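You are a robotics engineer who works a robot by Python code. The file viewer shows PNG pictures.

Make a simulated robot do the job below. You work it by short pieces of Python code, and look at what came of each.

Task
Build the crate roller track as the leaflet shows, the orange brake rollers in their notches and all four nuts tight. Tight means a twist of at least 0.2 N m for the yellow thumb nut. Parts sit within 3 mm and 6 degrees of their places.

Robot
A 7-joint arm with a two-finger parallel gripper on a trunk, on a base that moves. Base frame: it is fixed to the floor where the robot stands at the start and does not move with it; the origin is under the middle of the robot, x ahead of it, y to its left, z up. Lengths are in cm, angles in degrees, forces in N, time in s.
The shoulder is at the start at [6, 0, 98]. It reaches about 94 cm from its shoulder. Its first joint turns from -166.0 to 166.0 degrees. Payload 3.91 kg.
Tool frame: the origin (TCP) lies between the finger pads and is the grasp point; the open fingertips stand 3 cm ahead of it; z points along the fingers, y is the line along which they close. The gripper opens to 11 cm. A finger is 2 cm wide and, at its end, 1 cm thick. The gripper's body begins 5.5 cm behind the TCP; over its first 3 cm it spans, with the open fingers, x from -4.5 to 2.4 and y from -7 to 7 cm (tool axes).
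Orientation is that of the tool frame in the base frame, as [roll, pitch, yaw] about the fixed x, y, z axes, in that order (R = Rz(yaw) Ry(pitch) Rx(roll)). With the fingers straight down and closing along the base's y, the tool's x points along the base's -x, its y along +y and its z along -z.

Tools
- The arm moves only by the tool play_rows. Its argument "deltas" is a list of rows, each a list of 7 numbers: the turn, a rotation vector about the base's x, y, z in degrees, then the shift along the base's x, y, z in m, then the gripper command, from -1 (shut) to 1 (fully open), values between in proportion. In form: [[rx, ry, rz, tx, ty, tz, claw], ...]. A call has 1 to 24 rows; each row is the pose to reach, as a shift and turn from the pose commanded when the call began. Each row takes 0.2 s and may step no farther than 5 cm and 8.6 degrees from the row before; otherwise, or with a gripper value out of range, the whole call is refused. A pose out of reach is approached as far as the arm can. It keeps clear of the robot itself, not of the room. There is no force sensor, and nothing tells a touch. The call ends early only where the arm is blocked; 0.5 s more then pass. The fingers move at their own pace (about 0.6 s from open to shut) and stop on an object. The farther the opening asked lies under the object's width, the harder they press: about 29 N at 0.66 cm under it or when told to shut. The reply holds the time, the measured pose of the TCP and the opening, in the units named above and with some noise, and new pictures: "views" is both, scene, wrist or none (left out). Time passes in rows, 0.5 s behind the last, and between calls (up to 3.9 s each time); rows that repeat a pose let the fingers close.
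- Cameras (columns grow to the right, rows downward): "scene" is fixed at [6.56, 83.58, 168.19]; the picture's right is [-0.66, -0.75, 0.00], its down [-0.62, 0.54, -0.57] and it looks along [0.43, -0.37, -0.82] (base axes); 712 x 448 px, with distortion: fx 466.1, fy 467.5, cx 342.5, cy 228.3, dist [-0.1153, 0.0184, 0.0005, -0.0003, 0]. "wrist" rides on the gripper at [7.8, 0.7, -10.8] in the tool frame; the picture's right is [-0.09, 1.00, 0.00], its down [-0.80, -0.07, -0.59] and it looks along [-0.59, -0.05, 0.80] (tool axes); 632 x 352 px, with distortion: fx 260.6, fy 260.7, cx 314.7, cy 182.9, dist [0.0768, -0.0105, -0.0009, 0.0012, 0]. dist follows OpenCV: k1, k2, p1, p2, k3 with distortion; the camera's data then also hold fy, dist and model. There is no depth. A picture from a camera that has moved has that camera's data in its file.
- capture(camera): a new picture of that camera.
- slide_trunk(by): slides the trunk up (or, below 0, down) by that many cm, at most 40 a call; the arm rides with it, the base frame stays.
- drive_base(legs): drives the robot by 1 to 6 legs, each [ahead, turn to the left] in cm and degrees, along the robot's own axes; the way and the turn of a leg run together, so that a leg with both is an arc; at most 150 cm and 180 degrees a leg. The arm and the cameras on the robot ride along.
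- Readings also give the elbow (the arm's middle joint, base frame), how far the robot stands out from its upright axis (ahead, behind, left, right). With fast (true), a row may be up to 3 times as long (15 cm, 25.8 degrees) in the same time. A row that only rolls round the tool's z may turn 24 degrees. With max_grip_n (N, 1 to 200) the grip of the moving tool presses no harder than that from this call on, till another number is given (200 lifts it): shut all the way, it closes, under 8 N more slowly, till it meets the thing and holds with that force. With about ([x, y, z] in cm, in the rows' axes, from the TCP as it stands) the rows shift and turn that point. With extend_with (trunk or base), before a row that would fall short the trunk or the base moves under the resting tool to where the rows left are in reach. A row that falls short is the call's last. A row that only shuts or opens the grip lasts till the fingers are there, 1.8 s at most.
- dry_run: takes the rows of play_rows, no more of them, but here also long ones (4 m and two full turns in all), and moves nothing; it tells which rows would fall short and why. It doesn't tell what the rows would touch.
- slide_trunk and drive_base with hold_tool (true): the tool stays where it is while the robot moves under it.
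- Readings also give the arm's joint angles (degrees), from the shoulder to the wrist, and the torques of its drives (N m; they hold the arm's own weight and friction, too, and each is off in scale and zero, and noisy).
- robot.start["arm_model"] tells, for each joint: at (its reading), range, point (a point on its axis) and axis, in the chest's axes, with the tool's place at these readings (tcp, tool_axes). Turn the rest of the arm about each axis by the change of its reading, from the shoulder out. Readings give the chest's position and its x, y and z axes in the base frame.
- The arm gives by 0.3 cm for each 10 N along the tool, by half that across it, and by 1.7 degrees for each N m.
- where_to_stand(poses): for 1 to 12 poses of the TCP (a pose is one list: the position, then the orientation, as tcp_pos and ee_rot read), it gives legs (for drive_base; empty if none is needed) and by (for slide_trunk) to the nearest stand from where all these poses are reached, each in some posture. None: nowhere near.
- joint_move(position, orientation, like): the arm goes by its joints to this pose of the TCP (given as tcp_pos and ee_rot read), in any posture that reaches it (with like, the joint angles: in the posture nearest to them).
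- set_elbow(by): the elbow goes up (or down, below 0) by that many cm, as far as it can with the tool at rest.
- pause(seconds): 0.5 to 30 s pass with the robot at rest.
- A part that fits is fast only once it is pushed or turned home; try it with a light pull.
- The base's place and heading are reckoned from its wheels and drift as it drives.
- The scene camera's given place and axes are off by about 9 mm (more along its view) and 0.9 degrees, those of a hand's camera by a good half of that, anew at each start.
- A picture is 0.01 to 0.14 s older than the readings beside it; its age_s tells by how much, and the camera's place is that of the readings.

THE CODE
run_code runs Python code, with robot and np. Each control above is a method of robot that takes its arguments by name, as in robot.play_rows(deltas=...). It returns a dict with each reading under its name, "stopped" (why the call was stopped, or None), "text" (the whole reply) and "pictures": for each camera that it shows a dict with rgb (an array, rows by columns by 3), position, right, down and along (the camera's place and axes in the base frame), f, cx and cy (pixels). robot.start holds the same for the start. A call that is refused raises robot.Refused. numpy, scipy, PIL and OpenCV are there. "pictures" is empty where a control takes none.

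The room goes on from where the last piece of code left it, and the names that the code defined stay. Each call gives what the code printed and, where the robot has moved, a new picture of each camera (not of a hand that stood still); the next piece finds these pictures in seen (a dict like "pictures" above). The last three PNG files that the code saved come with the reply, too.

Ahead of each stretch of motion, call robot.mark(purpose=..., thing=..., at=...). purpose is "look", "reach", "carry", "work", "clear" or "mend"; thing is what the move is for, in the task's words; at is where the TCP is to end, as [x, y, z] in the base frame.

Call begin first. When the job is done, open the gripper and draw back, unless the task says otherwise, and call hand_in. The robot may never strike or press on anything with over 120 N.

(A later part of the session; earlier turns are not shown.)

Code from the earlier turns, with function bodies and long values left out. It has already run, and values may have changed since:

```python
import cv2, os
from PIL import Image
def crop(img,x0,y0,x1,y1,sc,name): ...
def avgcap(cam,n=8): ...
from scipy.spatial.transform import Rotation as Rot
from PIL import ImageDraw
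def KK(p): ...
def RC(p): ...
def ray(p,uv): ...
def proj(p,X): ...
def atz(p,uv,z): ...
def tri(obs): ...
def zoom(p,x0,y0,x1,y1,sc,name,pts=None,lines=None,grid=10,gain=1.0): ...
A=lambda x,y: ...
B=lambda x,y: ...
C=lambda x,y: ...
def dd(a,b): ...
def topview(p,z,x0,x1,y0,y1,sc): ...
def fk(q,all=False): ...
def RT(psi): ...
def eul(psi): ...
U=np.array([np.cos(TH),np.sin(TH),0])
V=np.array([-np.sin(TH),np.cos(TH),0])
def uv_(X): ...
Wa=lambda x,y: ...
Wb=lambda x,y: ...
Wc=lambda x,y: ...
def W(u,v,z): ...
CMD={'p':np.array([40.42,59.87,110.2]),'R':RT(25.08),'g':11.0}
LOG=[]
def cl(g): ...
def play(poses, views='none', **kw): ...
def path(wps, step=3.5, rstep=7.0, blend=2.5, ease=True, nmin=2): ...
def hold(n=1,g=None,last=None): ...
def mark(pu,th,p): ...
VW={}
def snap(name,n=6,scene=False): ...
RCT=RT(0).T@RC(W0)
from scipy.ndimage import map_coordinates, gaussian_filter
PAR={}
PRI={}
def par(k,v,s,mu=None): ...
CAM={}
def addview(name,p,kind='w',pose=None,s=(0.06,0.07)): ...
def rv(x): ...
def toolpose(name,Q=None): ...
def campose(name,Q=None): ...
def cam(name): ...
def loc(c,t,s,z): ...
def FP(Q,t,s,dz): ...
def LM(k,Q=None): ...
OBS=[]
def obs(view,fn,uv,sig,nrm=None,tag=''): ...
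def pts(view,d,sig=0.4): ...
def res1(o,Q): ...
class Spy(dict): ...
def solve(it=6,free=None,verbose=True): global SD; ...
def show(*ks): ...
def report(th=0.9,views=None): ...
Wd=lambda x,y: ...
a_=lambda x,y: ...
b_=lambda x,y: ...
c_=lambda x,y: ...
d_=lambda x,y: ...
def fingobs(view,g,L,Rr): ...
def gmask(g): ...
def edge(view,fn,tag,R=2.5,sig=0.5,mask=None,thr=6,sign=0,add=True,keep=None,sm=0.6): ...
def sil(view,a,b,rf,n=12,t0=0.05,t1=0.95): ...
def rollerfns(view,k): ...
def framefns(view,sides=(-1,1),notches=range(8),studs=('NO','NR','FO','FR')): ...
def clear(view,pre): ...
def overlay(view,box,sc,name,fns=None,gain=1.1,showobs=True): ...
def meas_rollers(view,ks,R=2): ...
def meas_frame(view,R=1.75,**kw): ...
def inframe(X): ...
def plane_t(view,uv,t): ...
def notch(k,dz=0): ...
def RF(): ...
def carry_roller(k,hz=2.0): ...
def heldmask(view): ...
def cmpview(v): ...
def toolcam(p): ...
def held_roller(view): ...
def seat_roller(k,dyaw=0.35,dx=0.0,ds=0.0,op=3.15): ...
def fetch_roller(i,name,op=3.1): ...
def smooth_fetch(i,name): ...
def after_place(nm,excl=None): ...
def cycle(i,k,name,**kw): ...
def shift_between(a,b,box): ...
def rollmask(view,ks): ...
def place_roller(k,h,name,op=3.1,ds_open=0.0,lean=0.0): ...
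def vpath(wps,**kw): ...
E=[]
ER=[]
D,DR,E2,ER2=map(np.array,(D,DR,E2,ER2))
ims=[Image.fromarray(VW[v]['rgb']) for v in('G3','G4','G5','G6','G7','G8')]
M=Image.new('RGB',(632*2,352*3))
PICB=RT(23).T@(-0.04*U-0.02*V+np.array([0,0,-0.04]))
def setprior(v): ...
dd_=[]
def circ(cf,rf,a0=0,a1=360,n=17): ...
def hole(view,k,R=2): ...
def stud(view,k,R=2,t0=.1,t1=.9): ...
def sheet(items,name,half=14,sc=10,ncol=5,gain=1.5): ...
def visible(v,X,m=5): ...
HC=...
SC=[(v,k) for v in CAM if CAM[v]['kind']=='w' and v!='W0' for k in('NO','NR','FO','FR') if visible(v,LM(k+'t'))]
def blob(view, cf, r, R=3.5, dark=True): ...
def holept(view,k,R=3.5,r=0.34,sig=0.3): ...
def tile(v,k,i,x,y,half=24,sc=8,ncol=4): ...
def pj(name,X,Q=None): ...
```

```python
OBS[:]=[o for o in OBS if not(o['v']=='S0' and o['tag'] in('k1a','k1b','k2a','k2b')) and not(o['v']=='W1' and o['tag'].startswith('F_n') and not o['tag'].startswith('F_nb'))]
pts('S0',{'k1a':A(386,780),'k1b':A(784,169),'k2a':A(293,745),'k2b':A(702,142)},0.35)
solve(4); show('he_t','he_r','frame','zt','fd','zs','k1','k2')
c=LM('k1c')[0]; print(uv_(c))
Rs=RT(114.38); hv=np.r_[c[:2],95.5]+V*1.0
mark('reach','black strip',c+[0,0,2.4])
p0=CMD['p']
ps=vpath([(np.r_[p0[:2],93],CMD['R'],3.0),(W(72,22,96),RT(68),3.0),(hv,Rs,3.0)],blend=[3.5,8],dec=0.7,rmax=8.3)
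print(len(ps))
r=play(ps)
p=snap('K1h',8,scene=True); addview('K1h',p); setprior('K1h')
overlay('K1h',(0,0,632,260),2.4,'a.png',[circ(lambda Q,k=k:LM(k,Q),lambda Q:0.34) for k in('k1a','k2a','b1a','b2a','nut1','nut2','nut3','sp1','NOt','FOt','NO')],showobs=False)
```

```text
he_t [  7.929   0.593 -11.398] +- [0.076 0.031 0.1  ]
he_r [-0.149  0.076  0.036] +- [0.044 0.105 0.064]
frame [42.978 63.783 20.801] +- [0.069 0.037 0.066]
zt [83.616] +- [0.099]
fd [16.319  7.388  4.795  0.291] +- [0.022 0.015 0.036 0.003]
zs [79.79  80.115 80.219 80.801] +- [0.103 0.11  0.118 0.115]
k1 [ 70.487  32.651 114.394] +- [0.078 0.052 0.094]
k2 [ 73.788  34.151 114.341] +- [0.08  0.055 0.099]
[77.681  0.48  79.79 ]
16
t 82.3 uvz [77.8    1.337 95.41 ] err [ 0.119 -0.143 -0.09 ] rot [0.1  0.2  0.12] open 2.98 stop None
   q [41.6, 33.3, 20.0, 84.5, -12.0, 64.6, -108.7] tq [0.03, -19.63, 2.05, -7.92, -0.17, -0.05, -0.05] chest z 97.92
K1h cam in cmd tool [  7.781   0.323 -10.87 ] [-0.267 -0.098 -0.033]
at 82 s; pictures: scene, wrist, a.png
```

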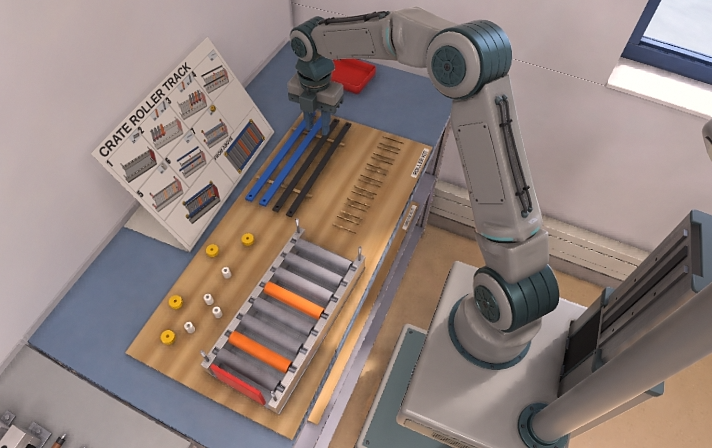

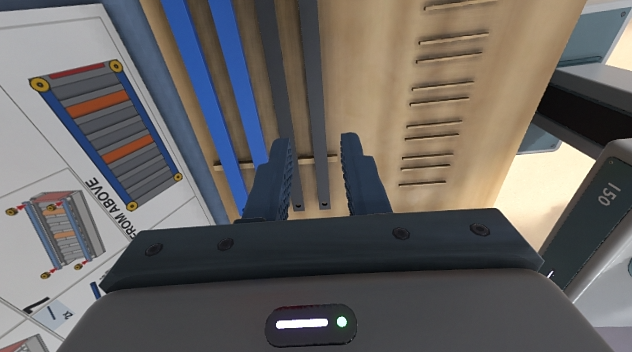

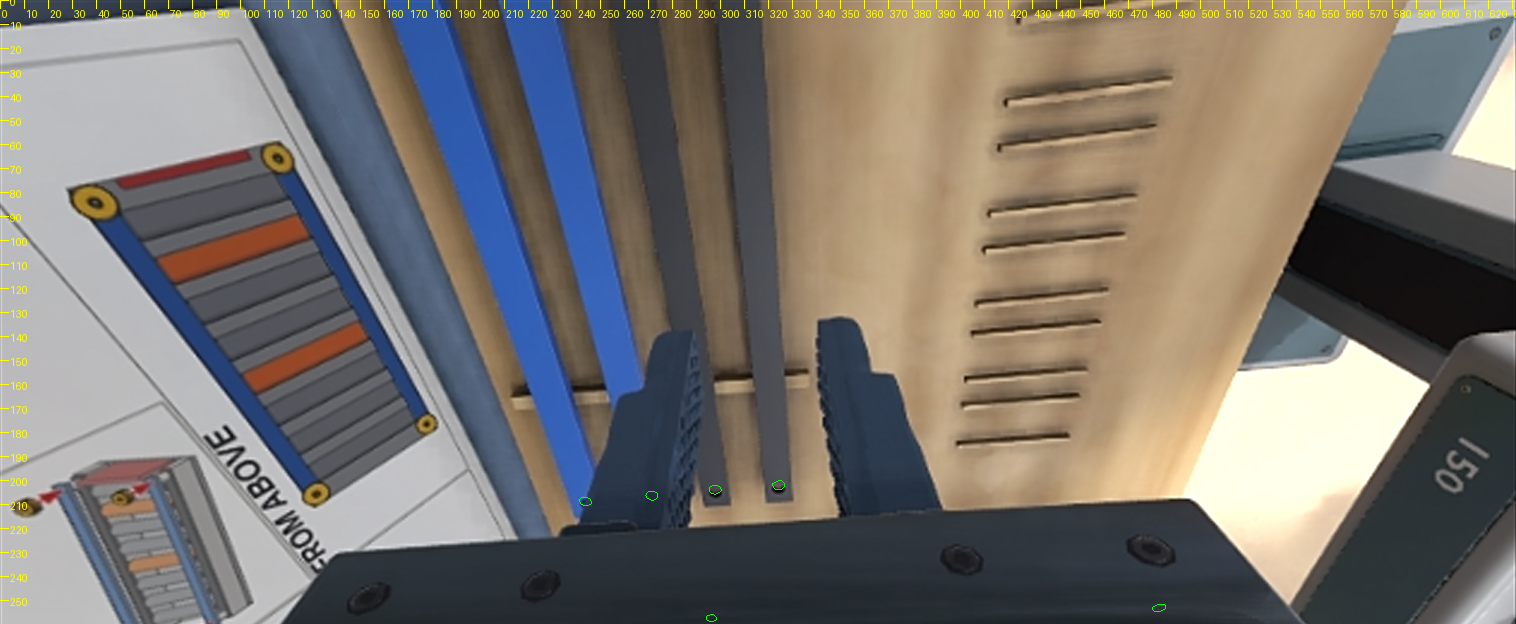

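```python
def stripfns(view,k,s0=-16,s1=16,n=40):
    # silhouettes of a strip lying on the board
    o,_=campose(view); zi=0 if k[0]=='k' else 1; c=PAR[k]; side=(rv([0,0,-c[2]])@(o-[c[0],c[1],0]))[1]; F=[]
    for sg in(-1,1):
        low=sg*side>PAR['hd'][1]
        F.append(lambda Q,sg=sg,low=low:loc(Q[k],np.linspace(s0,s1,n),sg*Q['hd'][1],Q['zs'][zi]-(Q['hd'][3+zi] if low else 0)))
    return F
def meas_strip(view,k,R=2,**kw):
    clear(view,'S'+k)
    for j,f in enumerate(stripfns(view,k,**kw)): edge(view,f,'S%s_%d'%(k,j),R=R,sig=0.35)
print(holept('K1h','k1a',R=1.5),holept('K1h','k2a',R=1.5))
for it in range(2):
    for k in('k1','k2','b1','b2'): meas_strip('K1h',k,R=3-it); meas_strip('W1',k,R=1.5)
    solve(4)
show('he_t','he_r','hd','zs','zt','fd','k1','k2','b1','b2','frame'); report(0.6,['K1h']); print(PAR['v_K1h'],PRI['v_K1h'][0])
overlay('K1h',(200,0,380,230),6,'a.png',[f for k in('k1','k2','b1') for f in stripfns('K1h',k)]+[circ(lambda Q,k=k:LM(k,Q),lambda Q:0.34) for k in('k1a','k2a')],showobs=False,gain=1.4)
zoom(VW['K1h_s'],190,205,380,420,6.5,'b.png')
```

```text
[-0.15   1.825] [0.025 1.625]
he_t [  7.947   0.579 -11.438] +- [0.058 0.027 0.091]
he_r [-0.167  0.048 -0.046] +- [0.042 0.101 0.058]
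hd [ 0.36   0.829 17.4    0.389  0.363] +- [0.1   0.01  0.4   0.058 0.053]
zs [79.842 80.18  80.282 80.857] +- [0.093 0.1   0.11  0.107]
zt [83.663] +- [0.092]
fd [16.317  7.379  4.795  0.291] +- [0.021 0.015 0.035 0.003]
k1 [ 70.425  32.703 114.429] +- [0.042 0.042 0.081]
k2 [ 73.734  34.205 114.412] +- [0.041 0.044 0.084]
b1 [ 77.08   35.524 114.479] +- [0.051 0.051 0.099]
b2 [ 80.507  37.185 114.458] +- [0.054 0.054 0.1  ]
frame [42.928 63.782 20.879] +- [0.046 0.03  0.061]
 big K1h Sk1_0 (16, np.float64(-0.23), np.float64(1.06))
 big K1h Sk2_0 (11, np.float64(-0.18), np.float64(0.67))
[ 0.04  -0.143 -0.045 -0.072  0.244  0.073] [ 0.06  -0.074 -0.003 -0.022  0.24   0.087]
at 82 s; pictures: a.png, b.png
```

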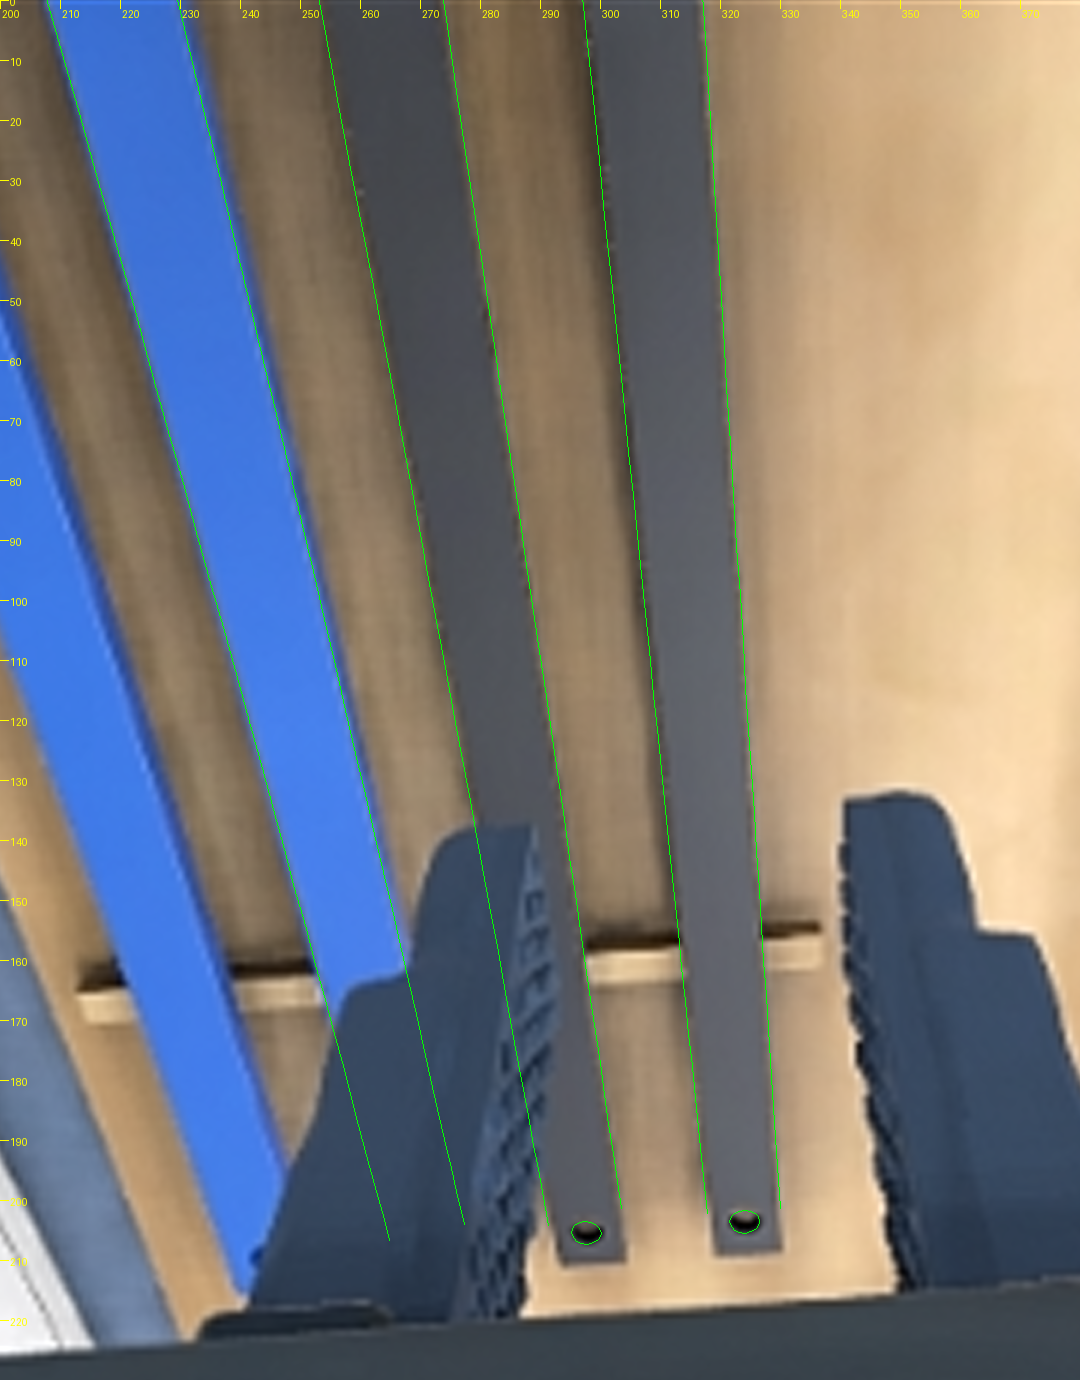

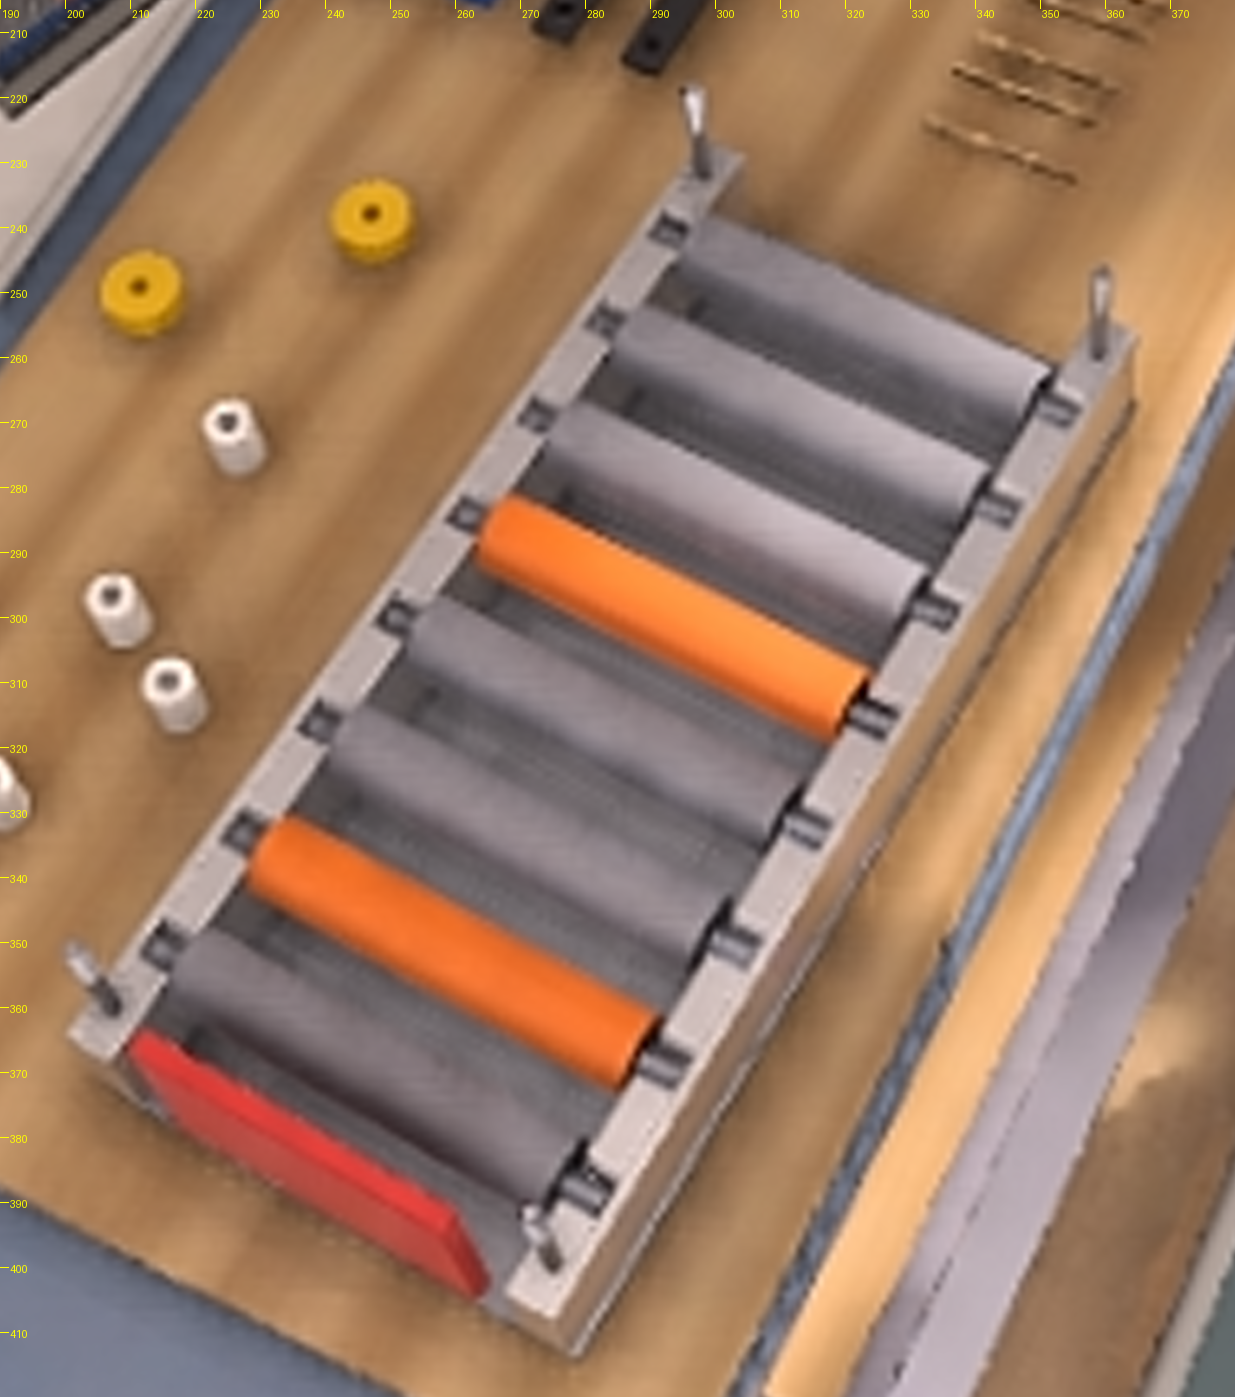

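```python
overlay('K1h',(288,192,336,216),30,'a.png',[circ(lambda Q,k=k:LM(k,Q),lambda Q:0.34) for k in('k1a','k2a')],showobs=False,gain=1.8)
```

```text
at 82 s; pictures: a.png
```

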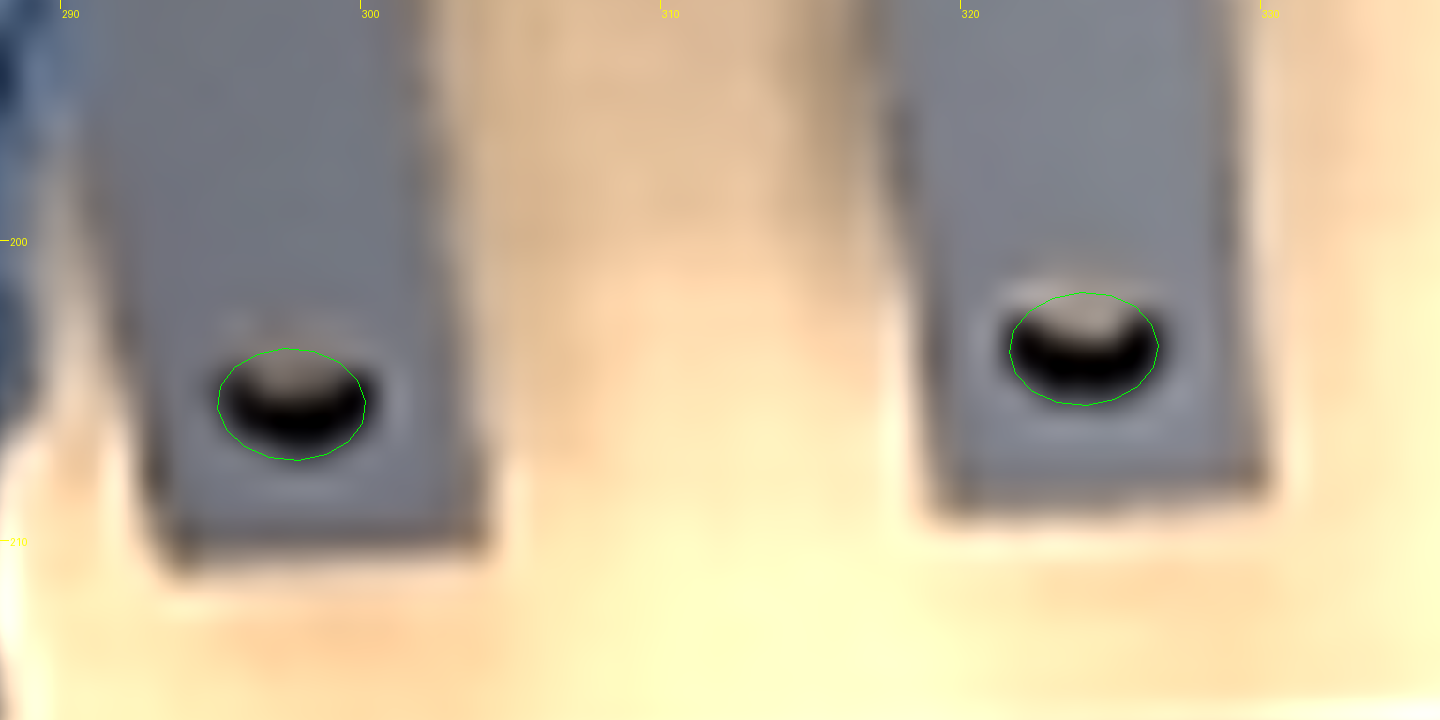

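```python
c=LM('k1c')[0]; g=np.r_[c[:2],82.2]+V*0.05; Rs=RT(PAR['k1'][2])
mark('reach','black strip',g)
ps=vpath([(g+[0,0,5],Rs,2.7),(g,Rs,2.7)],blend=2)
r=play(ps+[(g,Rs,2.7),(g,Rs,0.6)])
p=snap('K1g',8,scene=True); addview('K1g',p); setprior('K1g')
overlay('K1g',(100,0,500,230),3.8,'a.png',[f for k in('k1','k2','b1') for f in stripfns('K1g',k,-7,4)],showobs=False,gain=1.4)
```

```text
t 84.8 uvz [77.972  0.534 82.06 ] err [ 0.326 -0.07  -0.14 ] rot [0.1   0.3   0.072] open 1.49 stop None
   q [40.4, 43.7, 17.1, 90.0, -15.7, 49.0, -106.7] tq [-0.08, -21.66, 1.99, -7.0, -0.12, 0.07, -0.04] chest z 97.92
K1g cam in cmd tool [  7.816   0.271 -10.65 ] [-0.295 -0.106  0.012]
at 85 s; pictures: scene, wrist, a.png
```

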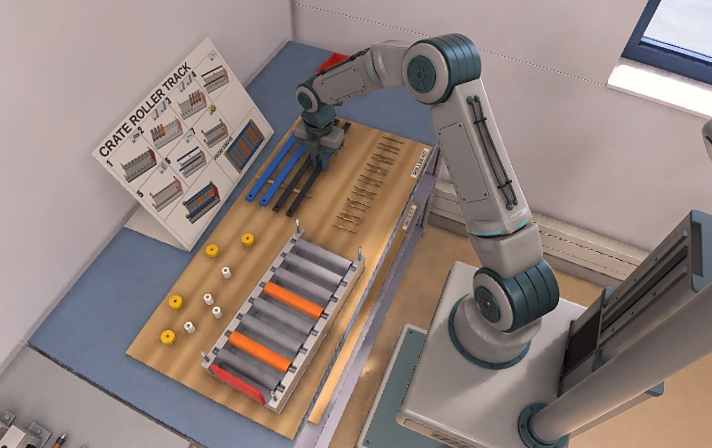

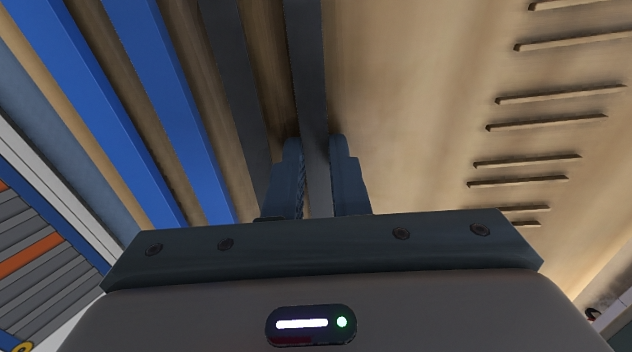

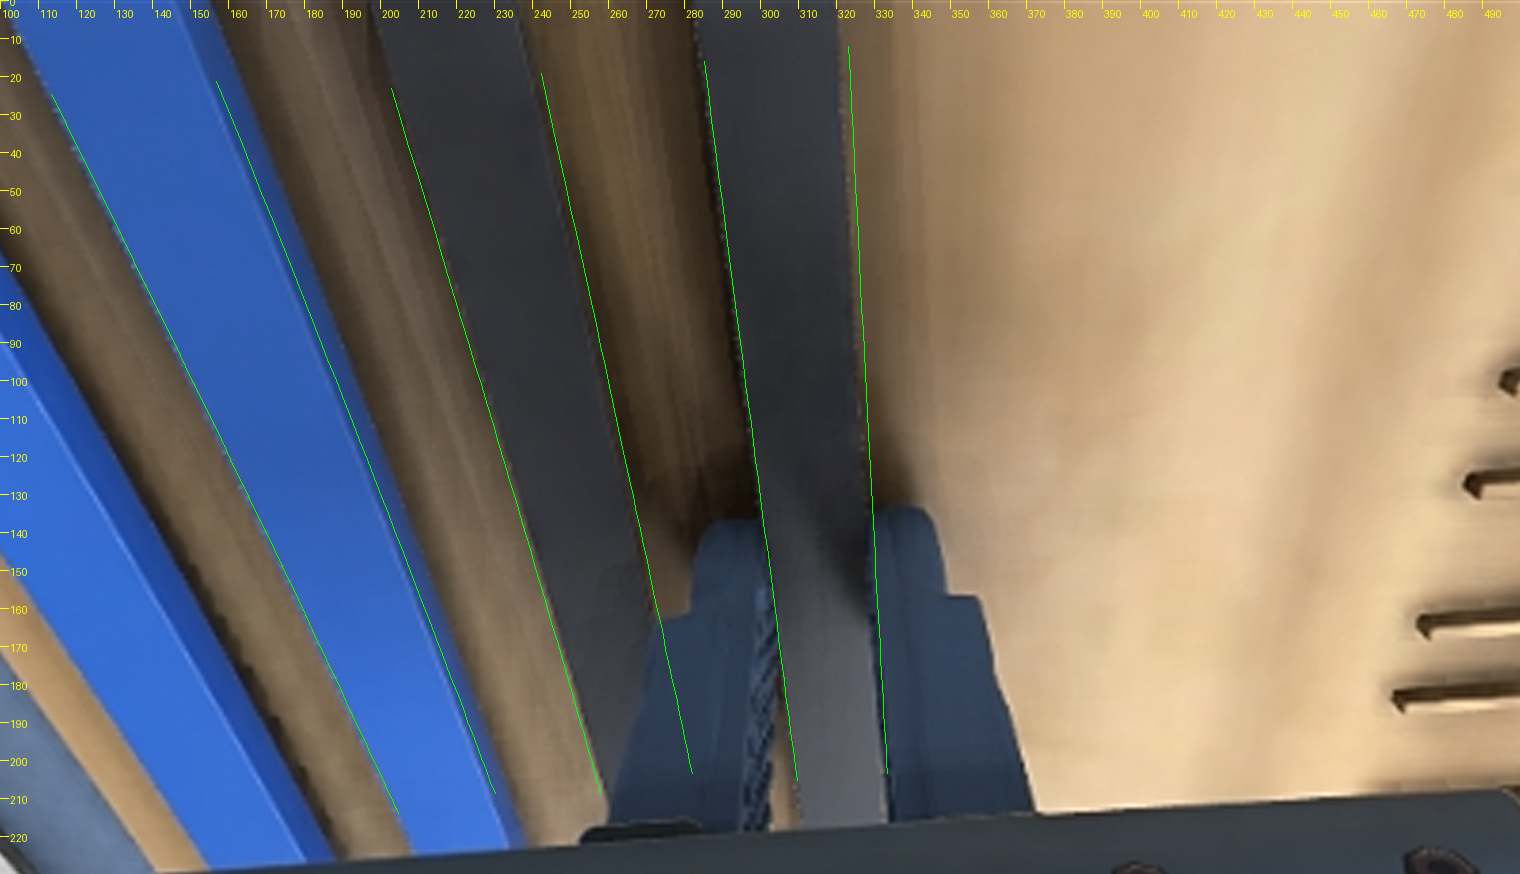

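```python
def planeimg(view,z,u0,u1,v0,v1,sc):
    us=np.arange(u0,u1,1/sc); vs=np.arange(v0,v1,1/sc); Vv,Uu=np.meshgrid(vs,us)
    X=Uu.ravel()[:,None]*U+Vv.ravel()[:,None]*V+[0,0,z]; uv=pj(view,X).reshape(Uu.shape+(2,)).astype(np.float32)
    return cv2.remap(CAM[view]['p']['rgbf'].astype(np.float32),uv[...,0],uv[...,1],cv2.INTER_CUBIC)
for v in('K1h','K1g'):
    im=planeimg(v,78.9,63,67,-6,5,50).mean((0,2)); d=np.gradient(gaussian_filter(im,2))
    from scipy.signal import find_peaks
    pk,_=find_peaks(d,height=d.max()*.35,distance=30); print(v,-6+pk/50)
t,R=toolpose('K1g'); print('strip centre in tool',R.T@(LM('k1c')[0]-t))
HS=R.T@(LM('k1c')[0]-t); HS[1]=0
def strip_target(side,gap,th,dt=0,ds=0,dyaw=0,pitch=0):
    # tool pose for the held strip with its underside 'gap' above the stud tops
    Rz=rv([0,0,PAR['frame'][2]]); R=rv(Rz@np.array([pitch,0,0]))@RT(PAR['frame'][2]+90+dyaw)
    c=FP(PAR,side*PAR['fd'][1]+dt,ds,PAR['fd'][2]+gap+th)[0]; return c-R@HS,R
n,R=strip_target(1,0.6,0.4); print(uv_(n))
mark('carry','black strip onto the far studs',n-[0,0,4.9])
p0=CMD['p']
ps=vpath([(np.r_[p0[:2],n[2]+2.5],CMD['R'],0.6),(n+[0,0,2.5],R,0.6),(n,R,0.6)],blend=[3,2],vmax=3.8,dec=0.4,acc=0.6,v0=0.7)
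r=play(ps)
p=snap('K1p',8,scene=True); addview('K1p',p); setprior('K1p'); addview('K1p_s',VW['K1p_s'],'s')
```

```text
K1h [-4.08 -1.46  0.16  2.76  4.36]
K1g [-5.6  -4.   -1.36  0.26  2.92  4.54]
strip centre in tool [-0.029  0.076  2.288]
[72.875 39.742 91.746]
t 89.2 uvz [72.973 39.77  91.8  ] err [0.098 0.027 0.054] rot [0.112 0.194 0.221] open 1.49 stop None
   q [6.6, 23.8, 26.4, 108.3, -13.0, 51.1, -59.9] tq [-0.2, -15.65, 1.67, -7.02, -0.14, -0.06, -0.04] chest z 97.92
K1p cam in cmd tool [  7.698   0.317 -10.824] [-0.231 -0.135 -0.242]
at 89 s; pictures: scene, wrist
```

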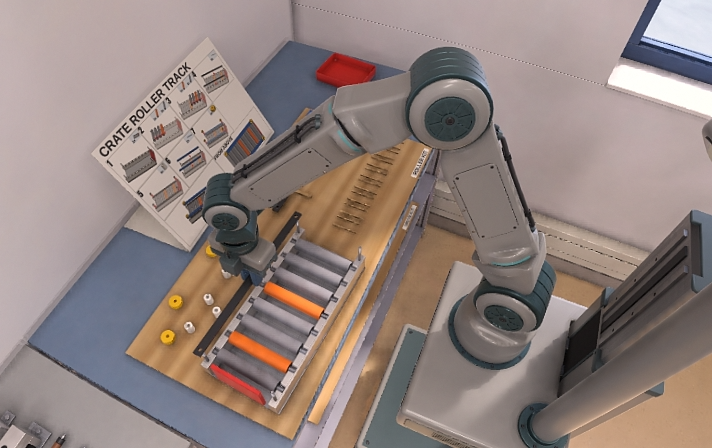

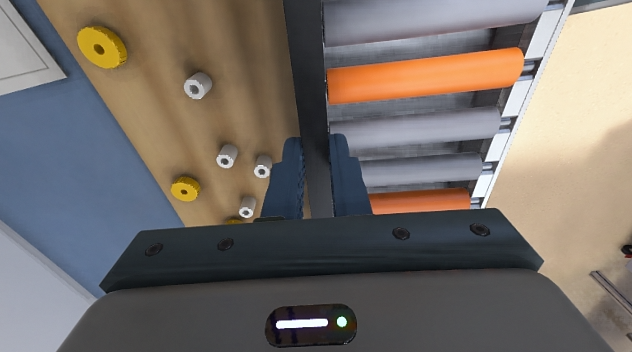

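```python
def hstrip(view,Q=None): 
    Q=Q or PAR; t,R=toolpose(view,Q); h=Q['hs']; return t+R@h[:3],R@rv([0,h[4],h[3]])
def HP(view,x,y,z):
    def f(Q):
        c,R=hstrip(view,Q); a,b,d=np.broadcast_arrays(np.atleast_1d(x(Q) if callable(x) else x),y(Q) if callable(y) else y,z(Q) if callable(z) else z); return c+np.c_[a,b,d]@R.T
    return f
par('hs',[HS[0],0,HS[2],0,0],[.08,.05,.08,.3,.5])
def heldstripfns(view,hw=0.8):
    F=[HP(view,np.linspace(-17.3,17.3,30),s*hw,0) for s in(-1,1)]+[HP(view,e*17.35,np.linspace(-hw,hw,5),0) for e in(-1,1)]
    th=np.linspace(0,2*np.pi,17)
    F+=[HP(view,e*16.32+.34*np.cos(th),.34*np.sin(th),0) for e in(-1,1)]
    return F
def studfns(view,k): return [circ(lambda Q:LM(k+'t',Q),lambda Q:0.2)]+sil(view,lambda Q:LM(k,Q),lambda Q:LM(k+'t',Q),lambda Q:Q['fd'][3],12,0,1)
def ends(view,side,name,hw=0.8,gain=1.3):
    M=Image.new('RGB',(1500,1000))
    for i,e in enumerate('OR'):
        k=side+e; c=pj(view+'_s',LM(k+'t'))[0]; box=(c[0]-18.75,c[1]-12.5,c[0]+18.75,c[1]+12.5)
        M.paste(overlay(view+'_s',box,20,None,heldstripfns(view,hw)+studfns(view+'_s',k),gain=gain,showobs=False),(750*i,0))
        M.paste(overlay(view+'_s',box,20,None,[],gain=gain*1.3,showobs=False),(750*i,500))
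    M.save(name)
ends('K1p','F','a.png')
overlay('K1p',(60,0,600,230),2.8,'b.png',heldstripfns('K1p')+list(framefns('K1p',studs=()).values())+[circ(lambda Q,k=k:LM(k,Q),lambda Q:0.3) for k in('nut1','nut3','sp1','sp2','sp3','sp4')],showobs=False)
```

```text
at 89 s; pictures: a.png, b.png
```

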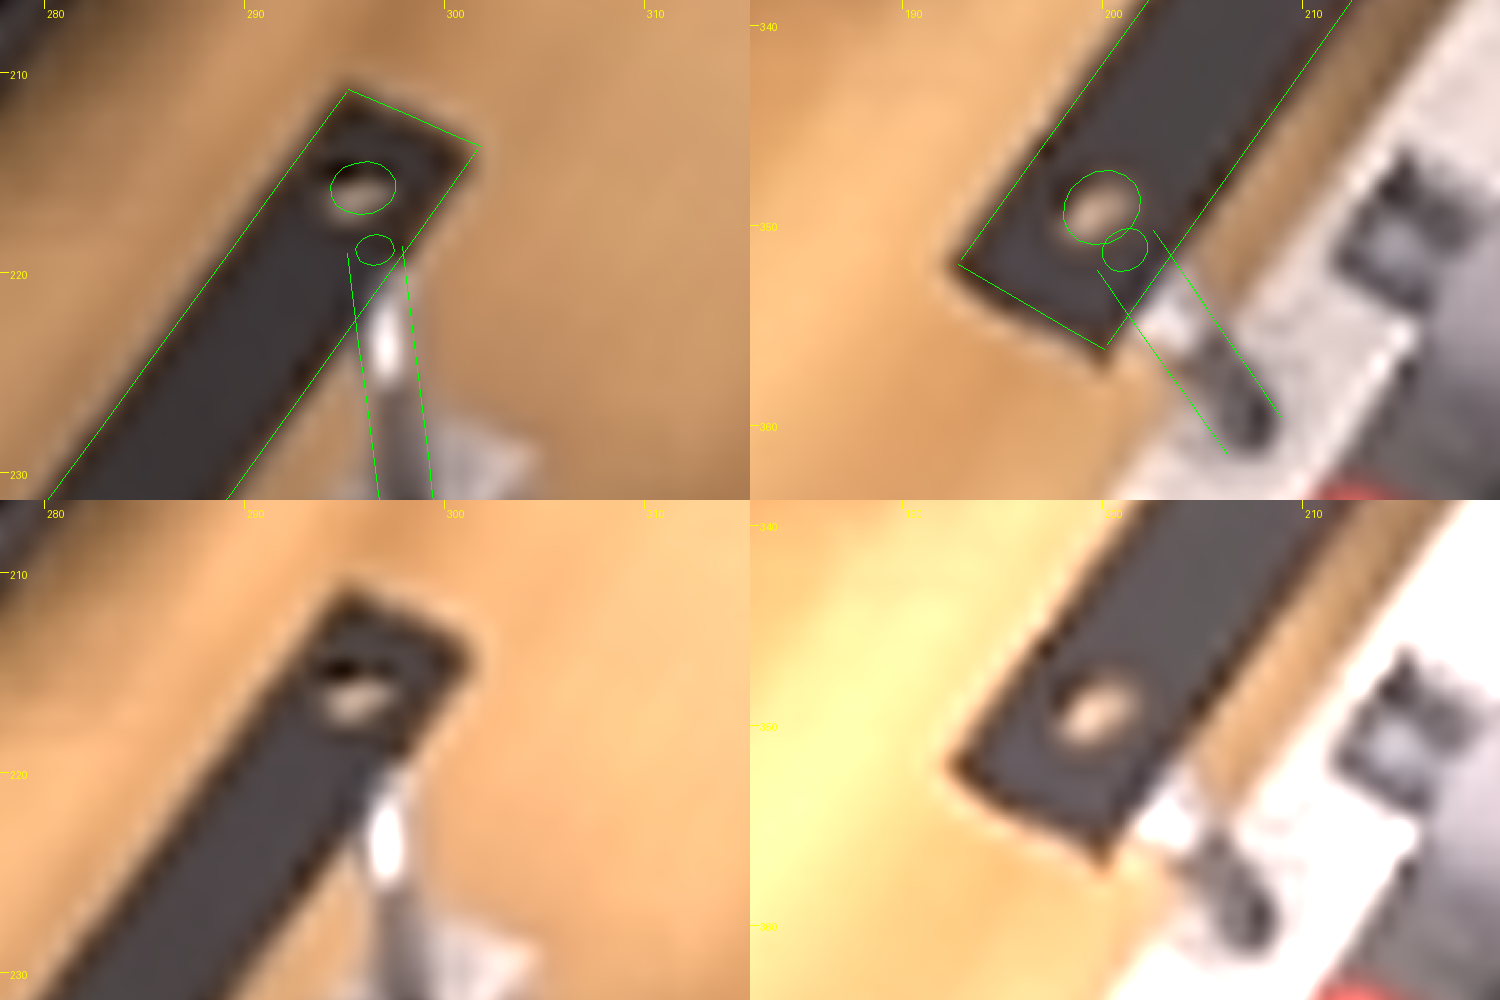

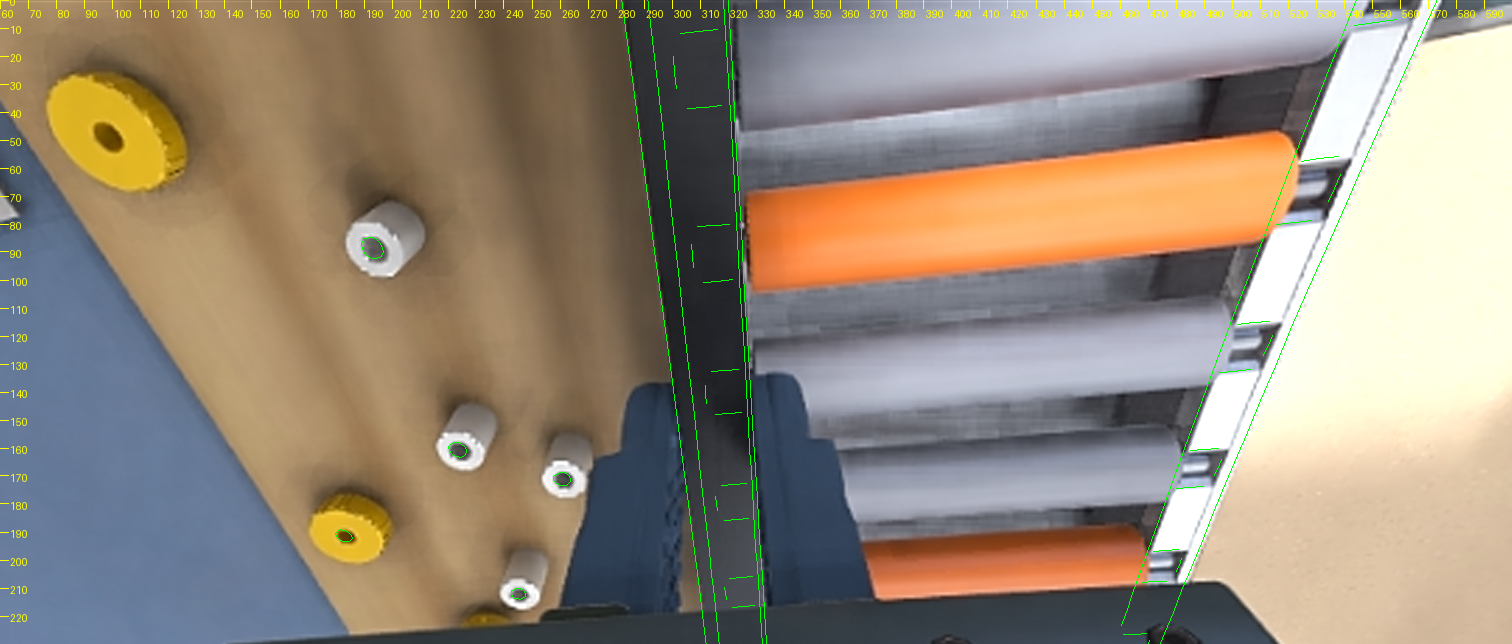

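```python
def brightc(view,uv0,rad=2.2):
    g=CAM[view]['p']['rgbf'].mean(2); c=np.array(uv0,float)
    for it in range(4):
        xs=np.arange(-rad,rad+.01,.1); X,Y=np.meshgrid(xs,xs); m=X*X+Y*Y<=rad*rad
        val=map_coordinates(g,[Y+c[1],X+c[0]],order=3,mode='nearest'); lo=np.percentile(val[m],35); w=np.maximum(val-lo,0)*m
        c=c+[(w*X).sum()/w.sum(),(w*Y).sum()/w.sum()]
    return c
# scene camera: rail edges and studs from the empty frame
for k in('FO','FR','NO','NR'):
    for j,f in enumerate(sil('S0',lambda Q,k=k:LM(k,Q),lambda Q,k=k:LM(k+'t',Q),lambda Q:Q['fd'][3],8,.05,.45)): edge('S0',f,'F_st%s%d'%(k,j),R=1.2,sig=0.4)
FF=framefns('S0',studs=())
for k in('out1','in1','in-1','out-1','end1_1','end-1_1','end1_-1','end-1_-1'): edge('S0',FF[k],'F_'+k,R=1.2,sig=0.3)
for k in('nut2','nut3'): print(k,holept('K1p',k,R=1.5,r=.27),end=' ')
for k in('sp1','sp2','sp3','sp4'): print(k,holept('K1p',k,R=1.5,r=.33),end=' ')
FF=framefns('K1p',studs=())
edge('K1p',FF['out-1'],'F_out-1',R=3,sig=0.5)
for k in FF:
    if k.startswith('n-1') and k.endswith('_-1'): edge('K1p',FF[k],'F_'+k,R=1.5)
def meas_held(view,hw=0.8,th=0.4,holes=(-1,1),scene=True):
    clear(view,'hs'); clear(view+'_s','hs')
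    for s in(-1,1): edge(view,HP(view,np.linspace(1.5,7,20),lambda Q,s=s:s*Q['hw'][0],0),'hs_e%d'%s,R=2,sig=0.25,mask=np.zeros((352,632),np.uint8))
    if scene:
      for e in holes:
        f=HP(view,e*16.32,0,th/2); uv=brightc(view+'_s',pj(view+'_s',f(PAR))[0]); print('hole',e,uv-pj(view+'_s',f(PAR))[0]); obs(view+'_s',f,uv,0.15,tag='hs_h%d'%e)
par('hw',[0.8],0.05)
meas_held('K1p'); solve(5)
def strip_err(view,side):
    for e in(1,-1):
        X=inframe(HP(view,e*PAR['fd'][0],0,0)(PAR)[0]); print('hole',e,'offset t,s, top above stud',X-[side*PAR['fd'][1],-e*PAR['fd'][0],PAR['fd'][2]])
strip_err('K1p',1); show('hs','hw','he_t','he_r','fd','nd','frame','zt'); print(PAR['v_K1p'],PRI['v_K1p'][0]); report(0.45,['K1p','K1p_s','S0'])
overlay('K1p',(400,0,600,220),6,'b.png',list(framefns('K1p',studs=()).values()),showobs=True)
```

```text
nut2 [1.75  1.225] nut3 [0.875 0.125] sp1 [1.075 0.45 ] sp2 [0.85  0.375] sp3 [0.675 0.15 ] sp4 [0.45  0.325] hole -1 [-0.585 -0.096]
hole 1 [-0.467  0.075]
hole 1 offset t,s, top above stud [0.132 0.032 0.974]
hole -1 offset t,s, top above stud [0.031 0.031 1.069]
hs [-0.101 -0.003  2.283  0.044 -0.069] +- [0.043 0.015 0.067 0.117 0.228]
hw [0.796] +- [0.006]
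he_t [  8.005   0.57  -11.46 ] +- [0.041 0.023 0.076]
he_r [-0.177  0.072 -0.067] +- [0.039 0.094 0.054]
fd [16.316  7.385  4.793  0.291] +- [0.018 0.012 0.033 0.003]
nd [ 4.01   0.708  0.788  0.41   0.826 17.631] +- [0.007 0.006 0.009 0.016 0.016 0.025]
frame [42.875 63.762 20.906] +- [0.029 0.025 0.055]
zt [83.691] +- [0.074]
[ 0.049 -0.025  0.042  0.017  0.229  0.25 ] [ 0.027 -0.023  0.022  0.014  0.232  0.226]
 big S0 r1f [ 0.633 -0.191]
 big S0 r8f [ 0.392 -0.559]
 big S0 k2b [-0.416  0.665]
 big K1p F_out-1 (3, np.float64(-1.19), np.float64(1.68))
 big K1p hs_e1 (14, np.float64(-0.34), np.float64(0.8))
at 89 s; pictures: b.png
```

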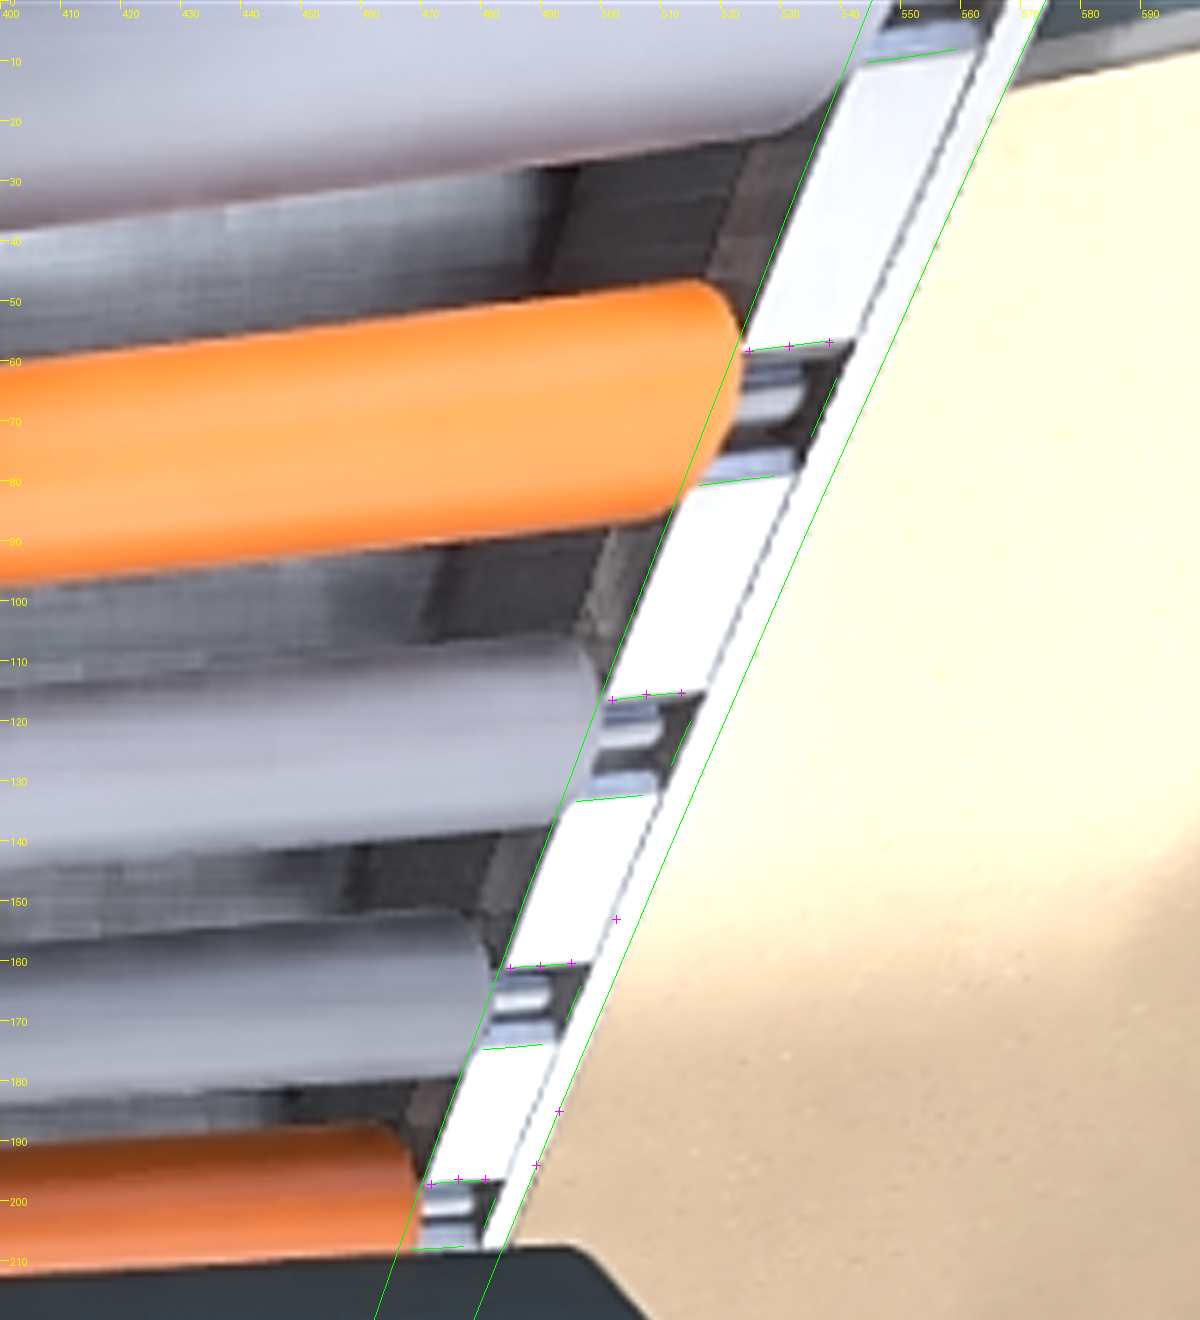

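```python
clear('K1p','F_out'); FF=framefns('K1p',studs=())
edge('K1p',FF['in-1'],'F_in-1',R=2,sig=0.4)
solve(4); strip_err('K1p',1)
def nudge(dt=0,ds=0,dz=0,dyaw=0,pitch=0,g=None):
    Rz=rv([0,0,PAR['frame'][2]]); R=rv([0,0,dyaw])@rv(Rz@np.array([pitch,0,0]))@CMD['R']
    piv=CMD['p']+CMD['R'][:,2]*2.4
    return (piv+Rz@np.array([dt,ds,dz])-R[:,2]*2.4,R,CMD['g'] if g is None else g)
a=nudge(-0.11,-0.03,-0.25,-0.1); b=nudge(-0.11,-0.03,-0.5,-0.1)
r=play([a,b])
def look_strip(nm,side,th=0.4,holes=(-1,1),extra=None):
    p=snap(nm,8,scene=True); addview(nm,p); setprior(nm); addview(nm+'_s',VW[nm+'_s'],'s')
    if extra: extra(nm)
    meas_held(nm,th=th,holes=holes); solve(4); strip_err(nm,side); print(PAR['v_'+nm],PRI['v_'+nm][0]); ends(nm,'F' if side>0 else 'N','a.png')
def farextra(nm):
    for k in('nut2','nut3'): holept(nm,k,R=1.5,r=.27)
    for k in('sp1','sp2','sp3'): holept(nm,k,R=1.5,r=.33)
    FF=framefns(nm,studs=()); edge(nm,FF['in-1'],'F_in-1',R=2,sig=0.4)
    for k in FF:
        if k.startswith('n-1') and k.endswith('_-1'): edge(nm,FF[k],'F_'+k,R=1.5)
look_strip('K1q',1,holes=(),extra=farextra)
```

```text
hole 1 offset t,s, top above stud [0.147 0.019 0.956]
hole -1 offset t,s, top above stud [0.059 0.019 1.017]
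t 89.9 uvz [72.854 39.703 91.13 ] err [ 0.091 -0.017 -0.116] rot [0.212 0.187 0.321] open 1.49 stop None
   q [6.5, 24.0, 26.2, 109.0, -13.3, 50.2, -59.7] tq [-0.05, -15.92, 1.75, -6.97, -0.12, -0.05, -0.06] chest z 97.92
K1q cam in cmd tool [  7.784   0.28  -10.694] [-0.188 -0.246 -0.387]
hole 1 offset t,s, top above stud [-0.019 -0.064  0.411]
hole -1 offset t,s, top above stud [-0.093 -0.065  0.517]
[ 0.034 -0.075 -0.013  0.109  0.253  0.326] [ 0.041 -0.047 -0.049  0.11   0.248  0.337]
at 90 s; pictures: scene, wrist, a.png
```

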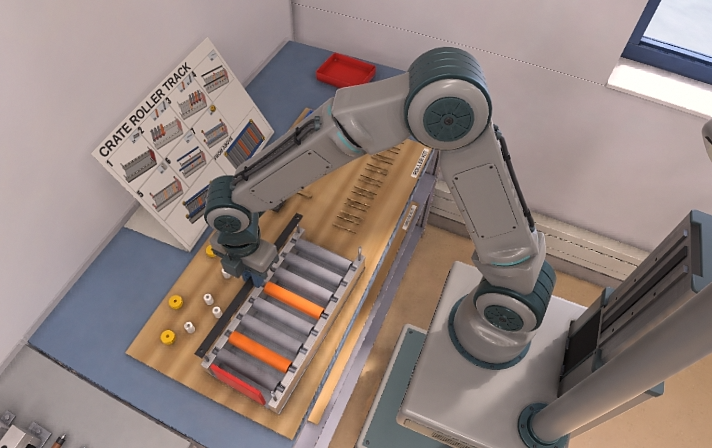

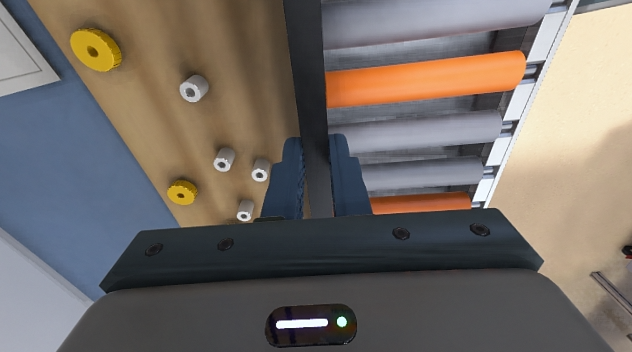

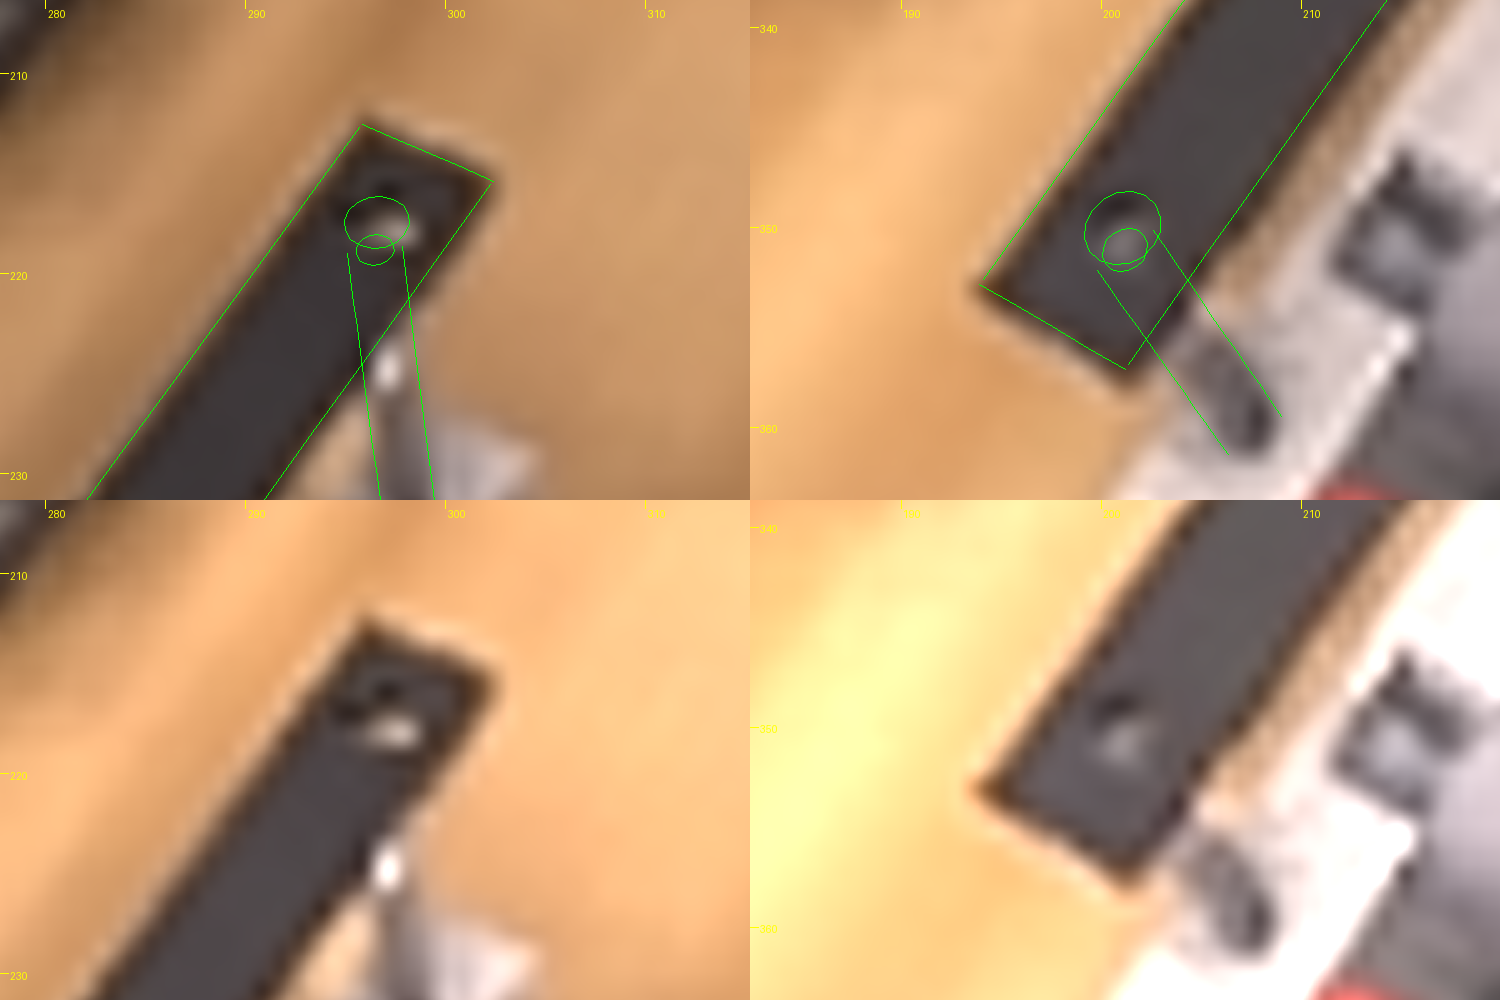

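```python
r=play([nudge(0.055,0.06,-0.03),nudge(0.055,0.06,-0.2),nudge(0.055,0.06,-0.5),nudge(0.055,0.06,-1.0)])
look_strip('K1r',1,holes=(),extra=farextra)
```

```text
t 91.0 uvz [73.026 39.767 90.16 ] err [ 0.204 -0.009 -0.086] rot [0.112 0.193 0.321] open 1.49 stop None
   q [6.1, 25.0, 25.9, 109.1, -13.9, 49.1, -59.2] tq [-0.49, -15.81, 1.63, -7.06, -0.18, -0.02, -0.01] chest z 97.92
K1r cam in cmd tool [  7.863   0.203 -10.724] [-0.278 -0.178 -0.353]
hole 1 offset t,s, top above stud [ 0.092  0.007 -0.517]
hole -1 offset t,s, top above stud [ 0.034  0.007 -0.464]
[ 0.091 -0.041  0.027  0.033  0.27   0.314] [ 0.091 -0.049 -0.037  0.025  0.259  0.321]
at 91 s; pictures: scene, wrist, a.png
```

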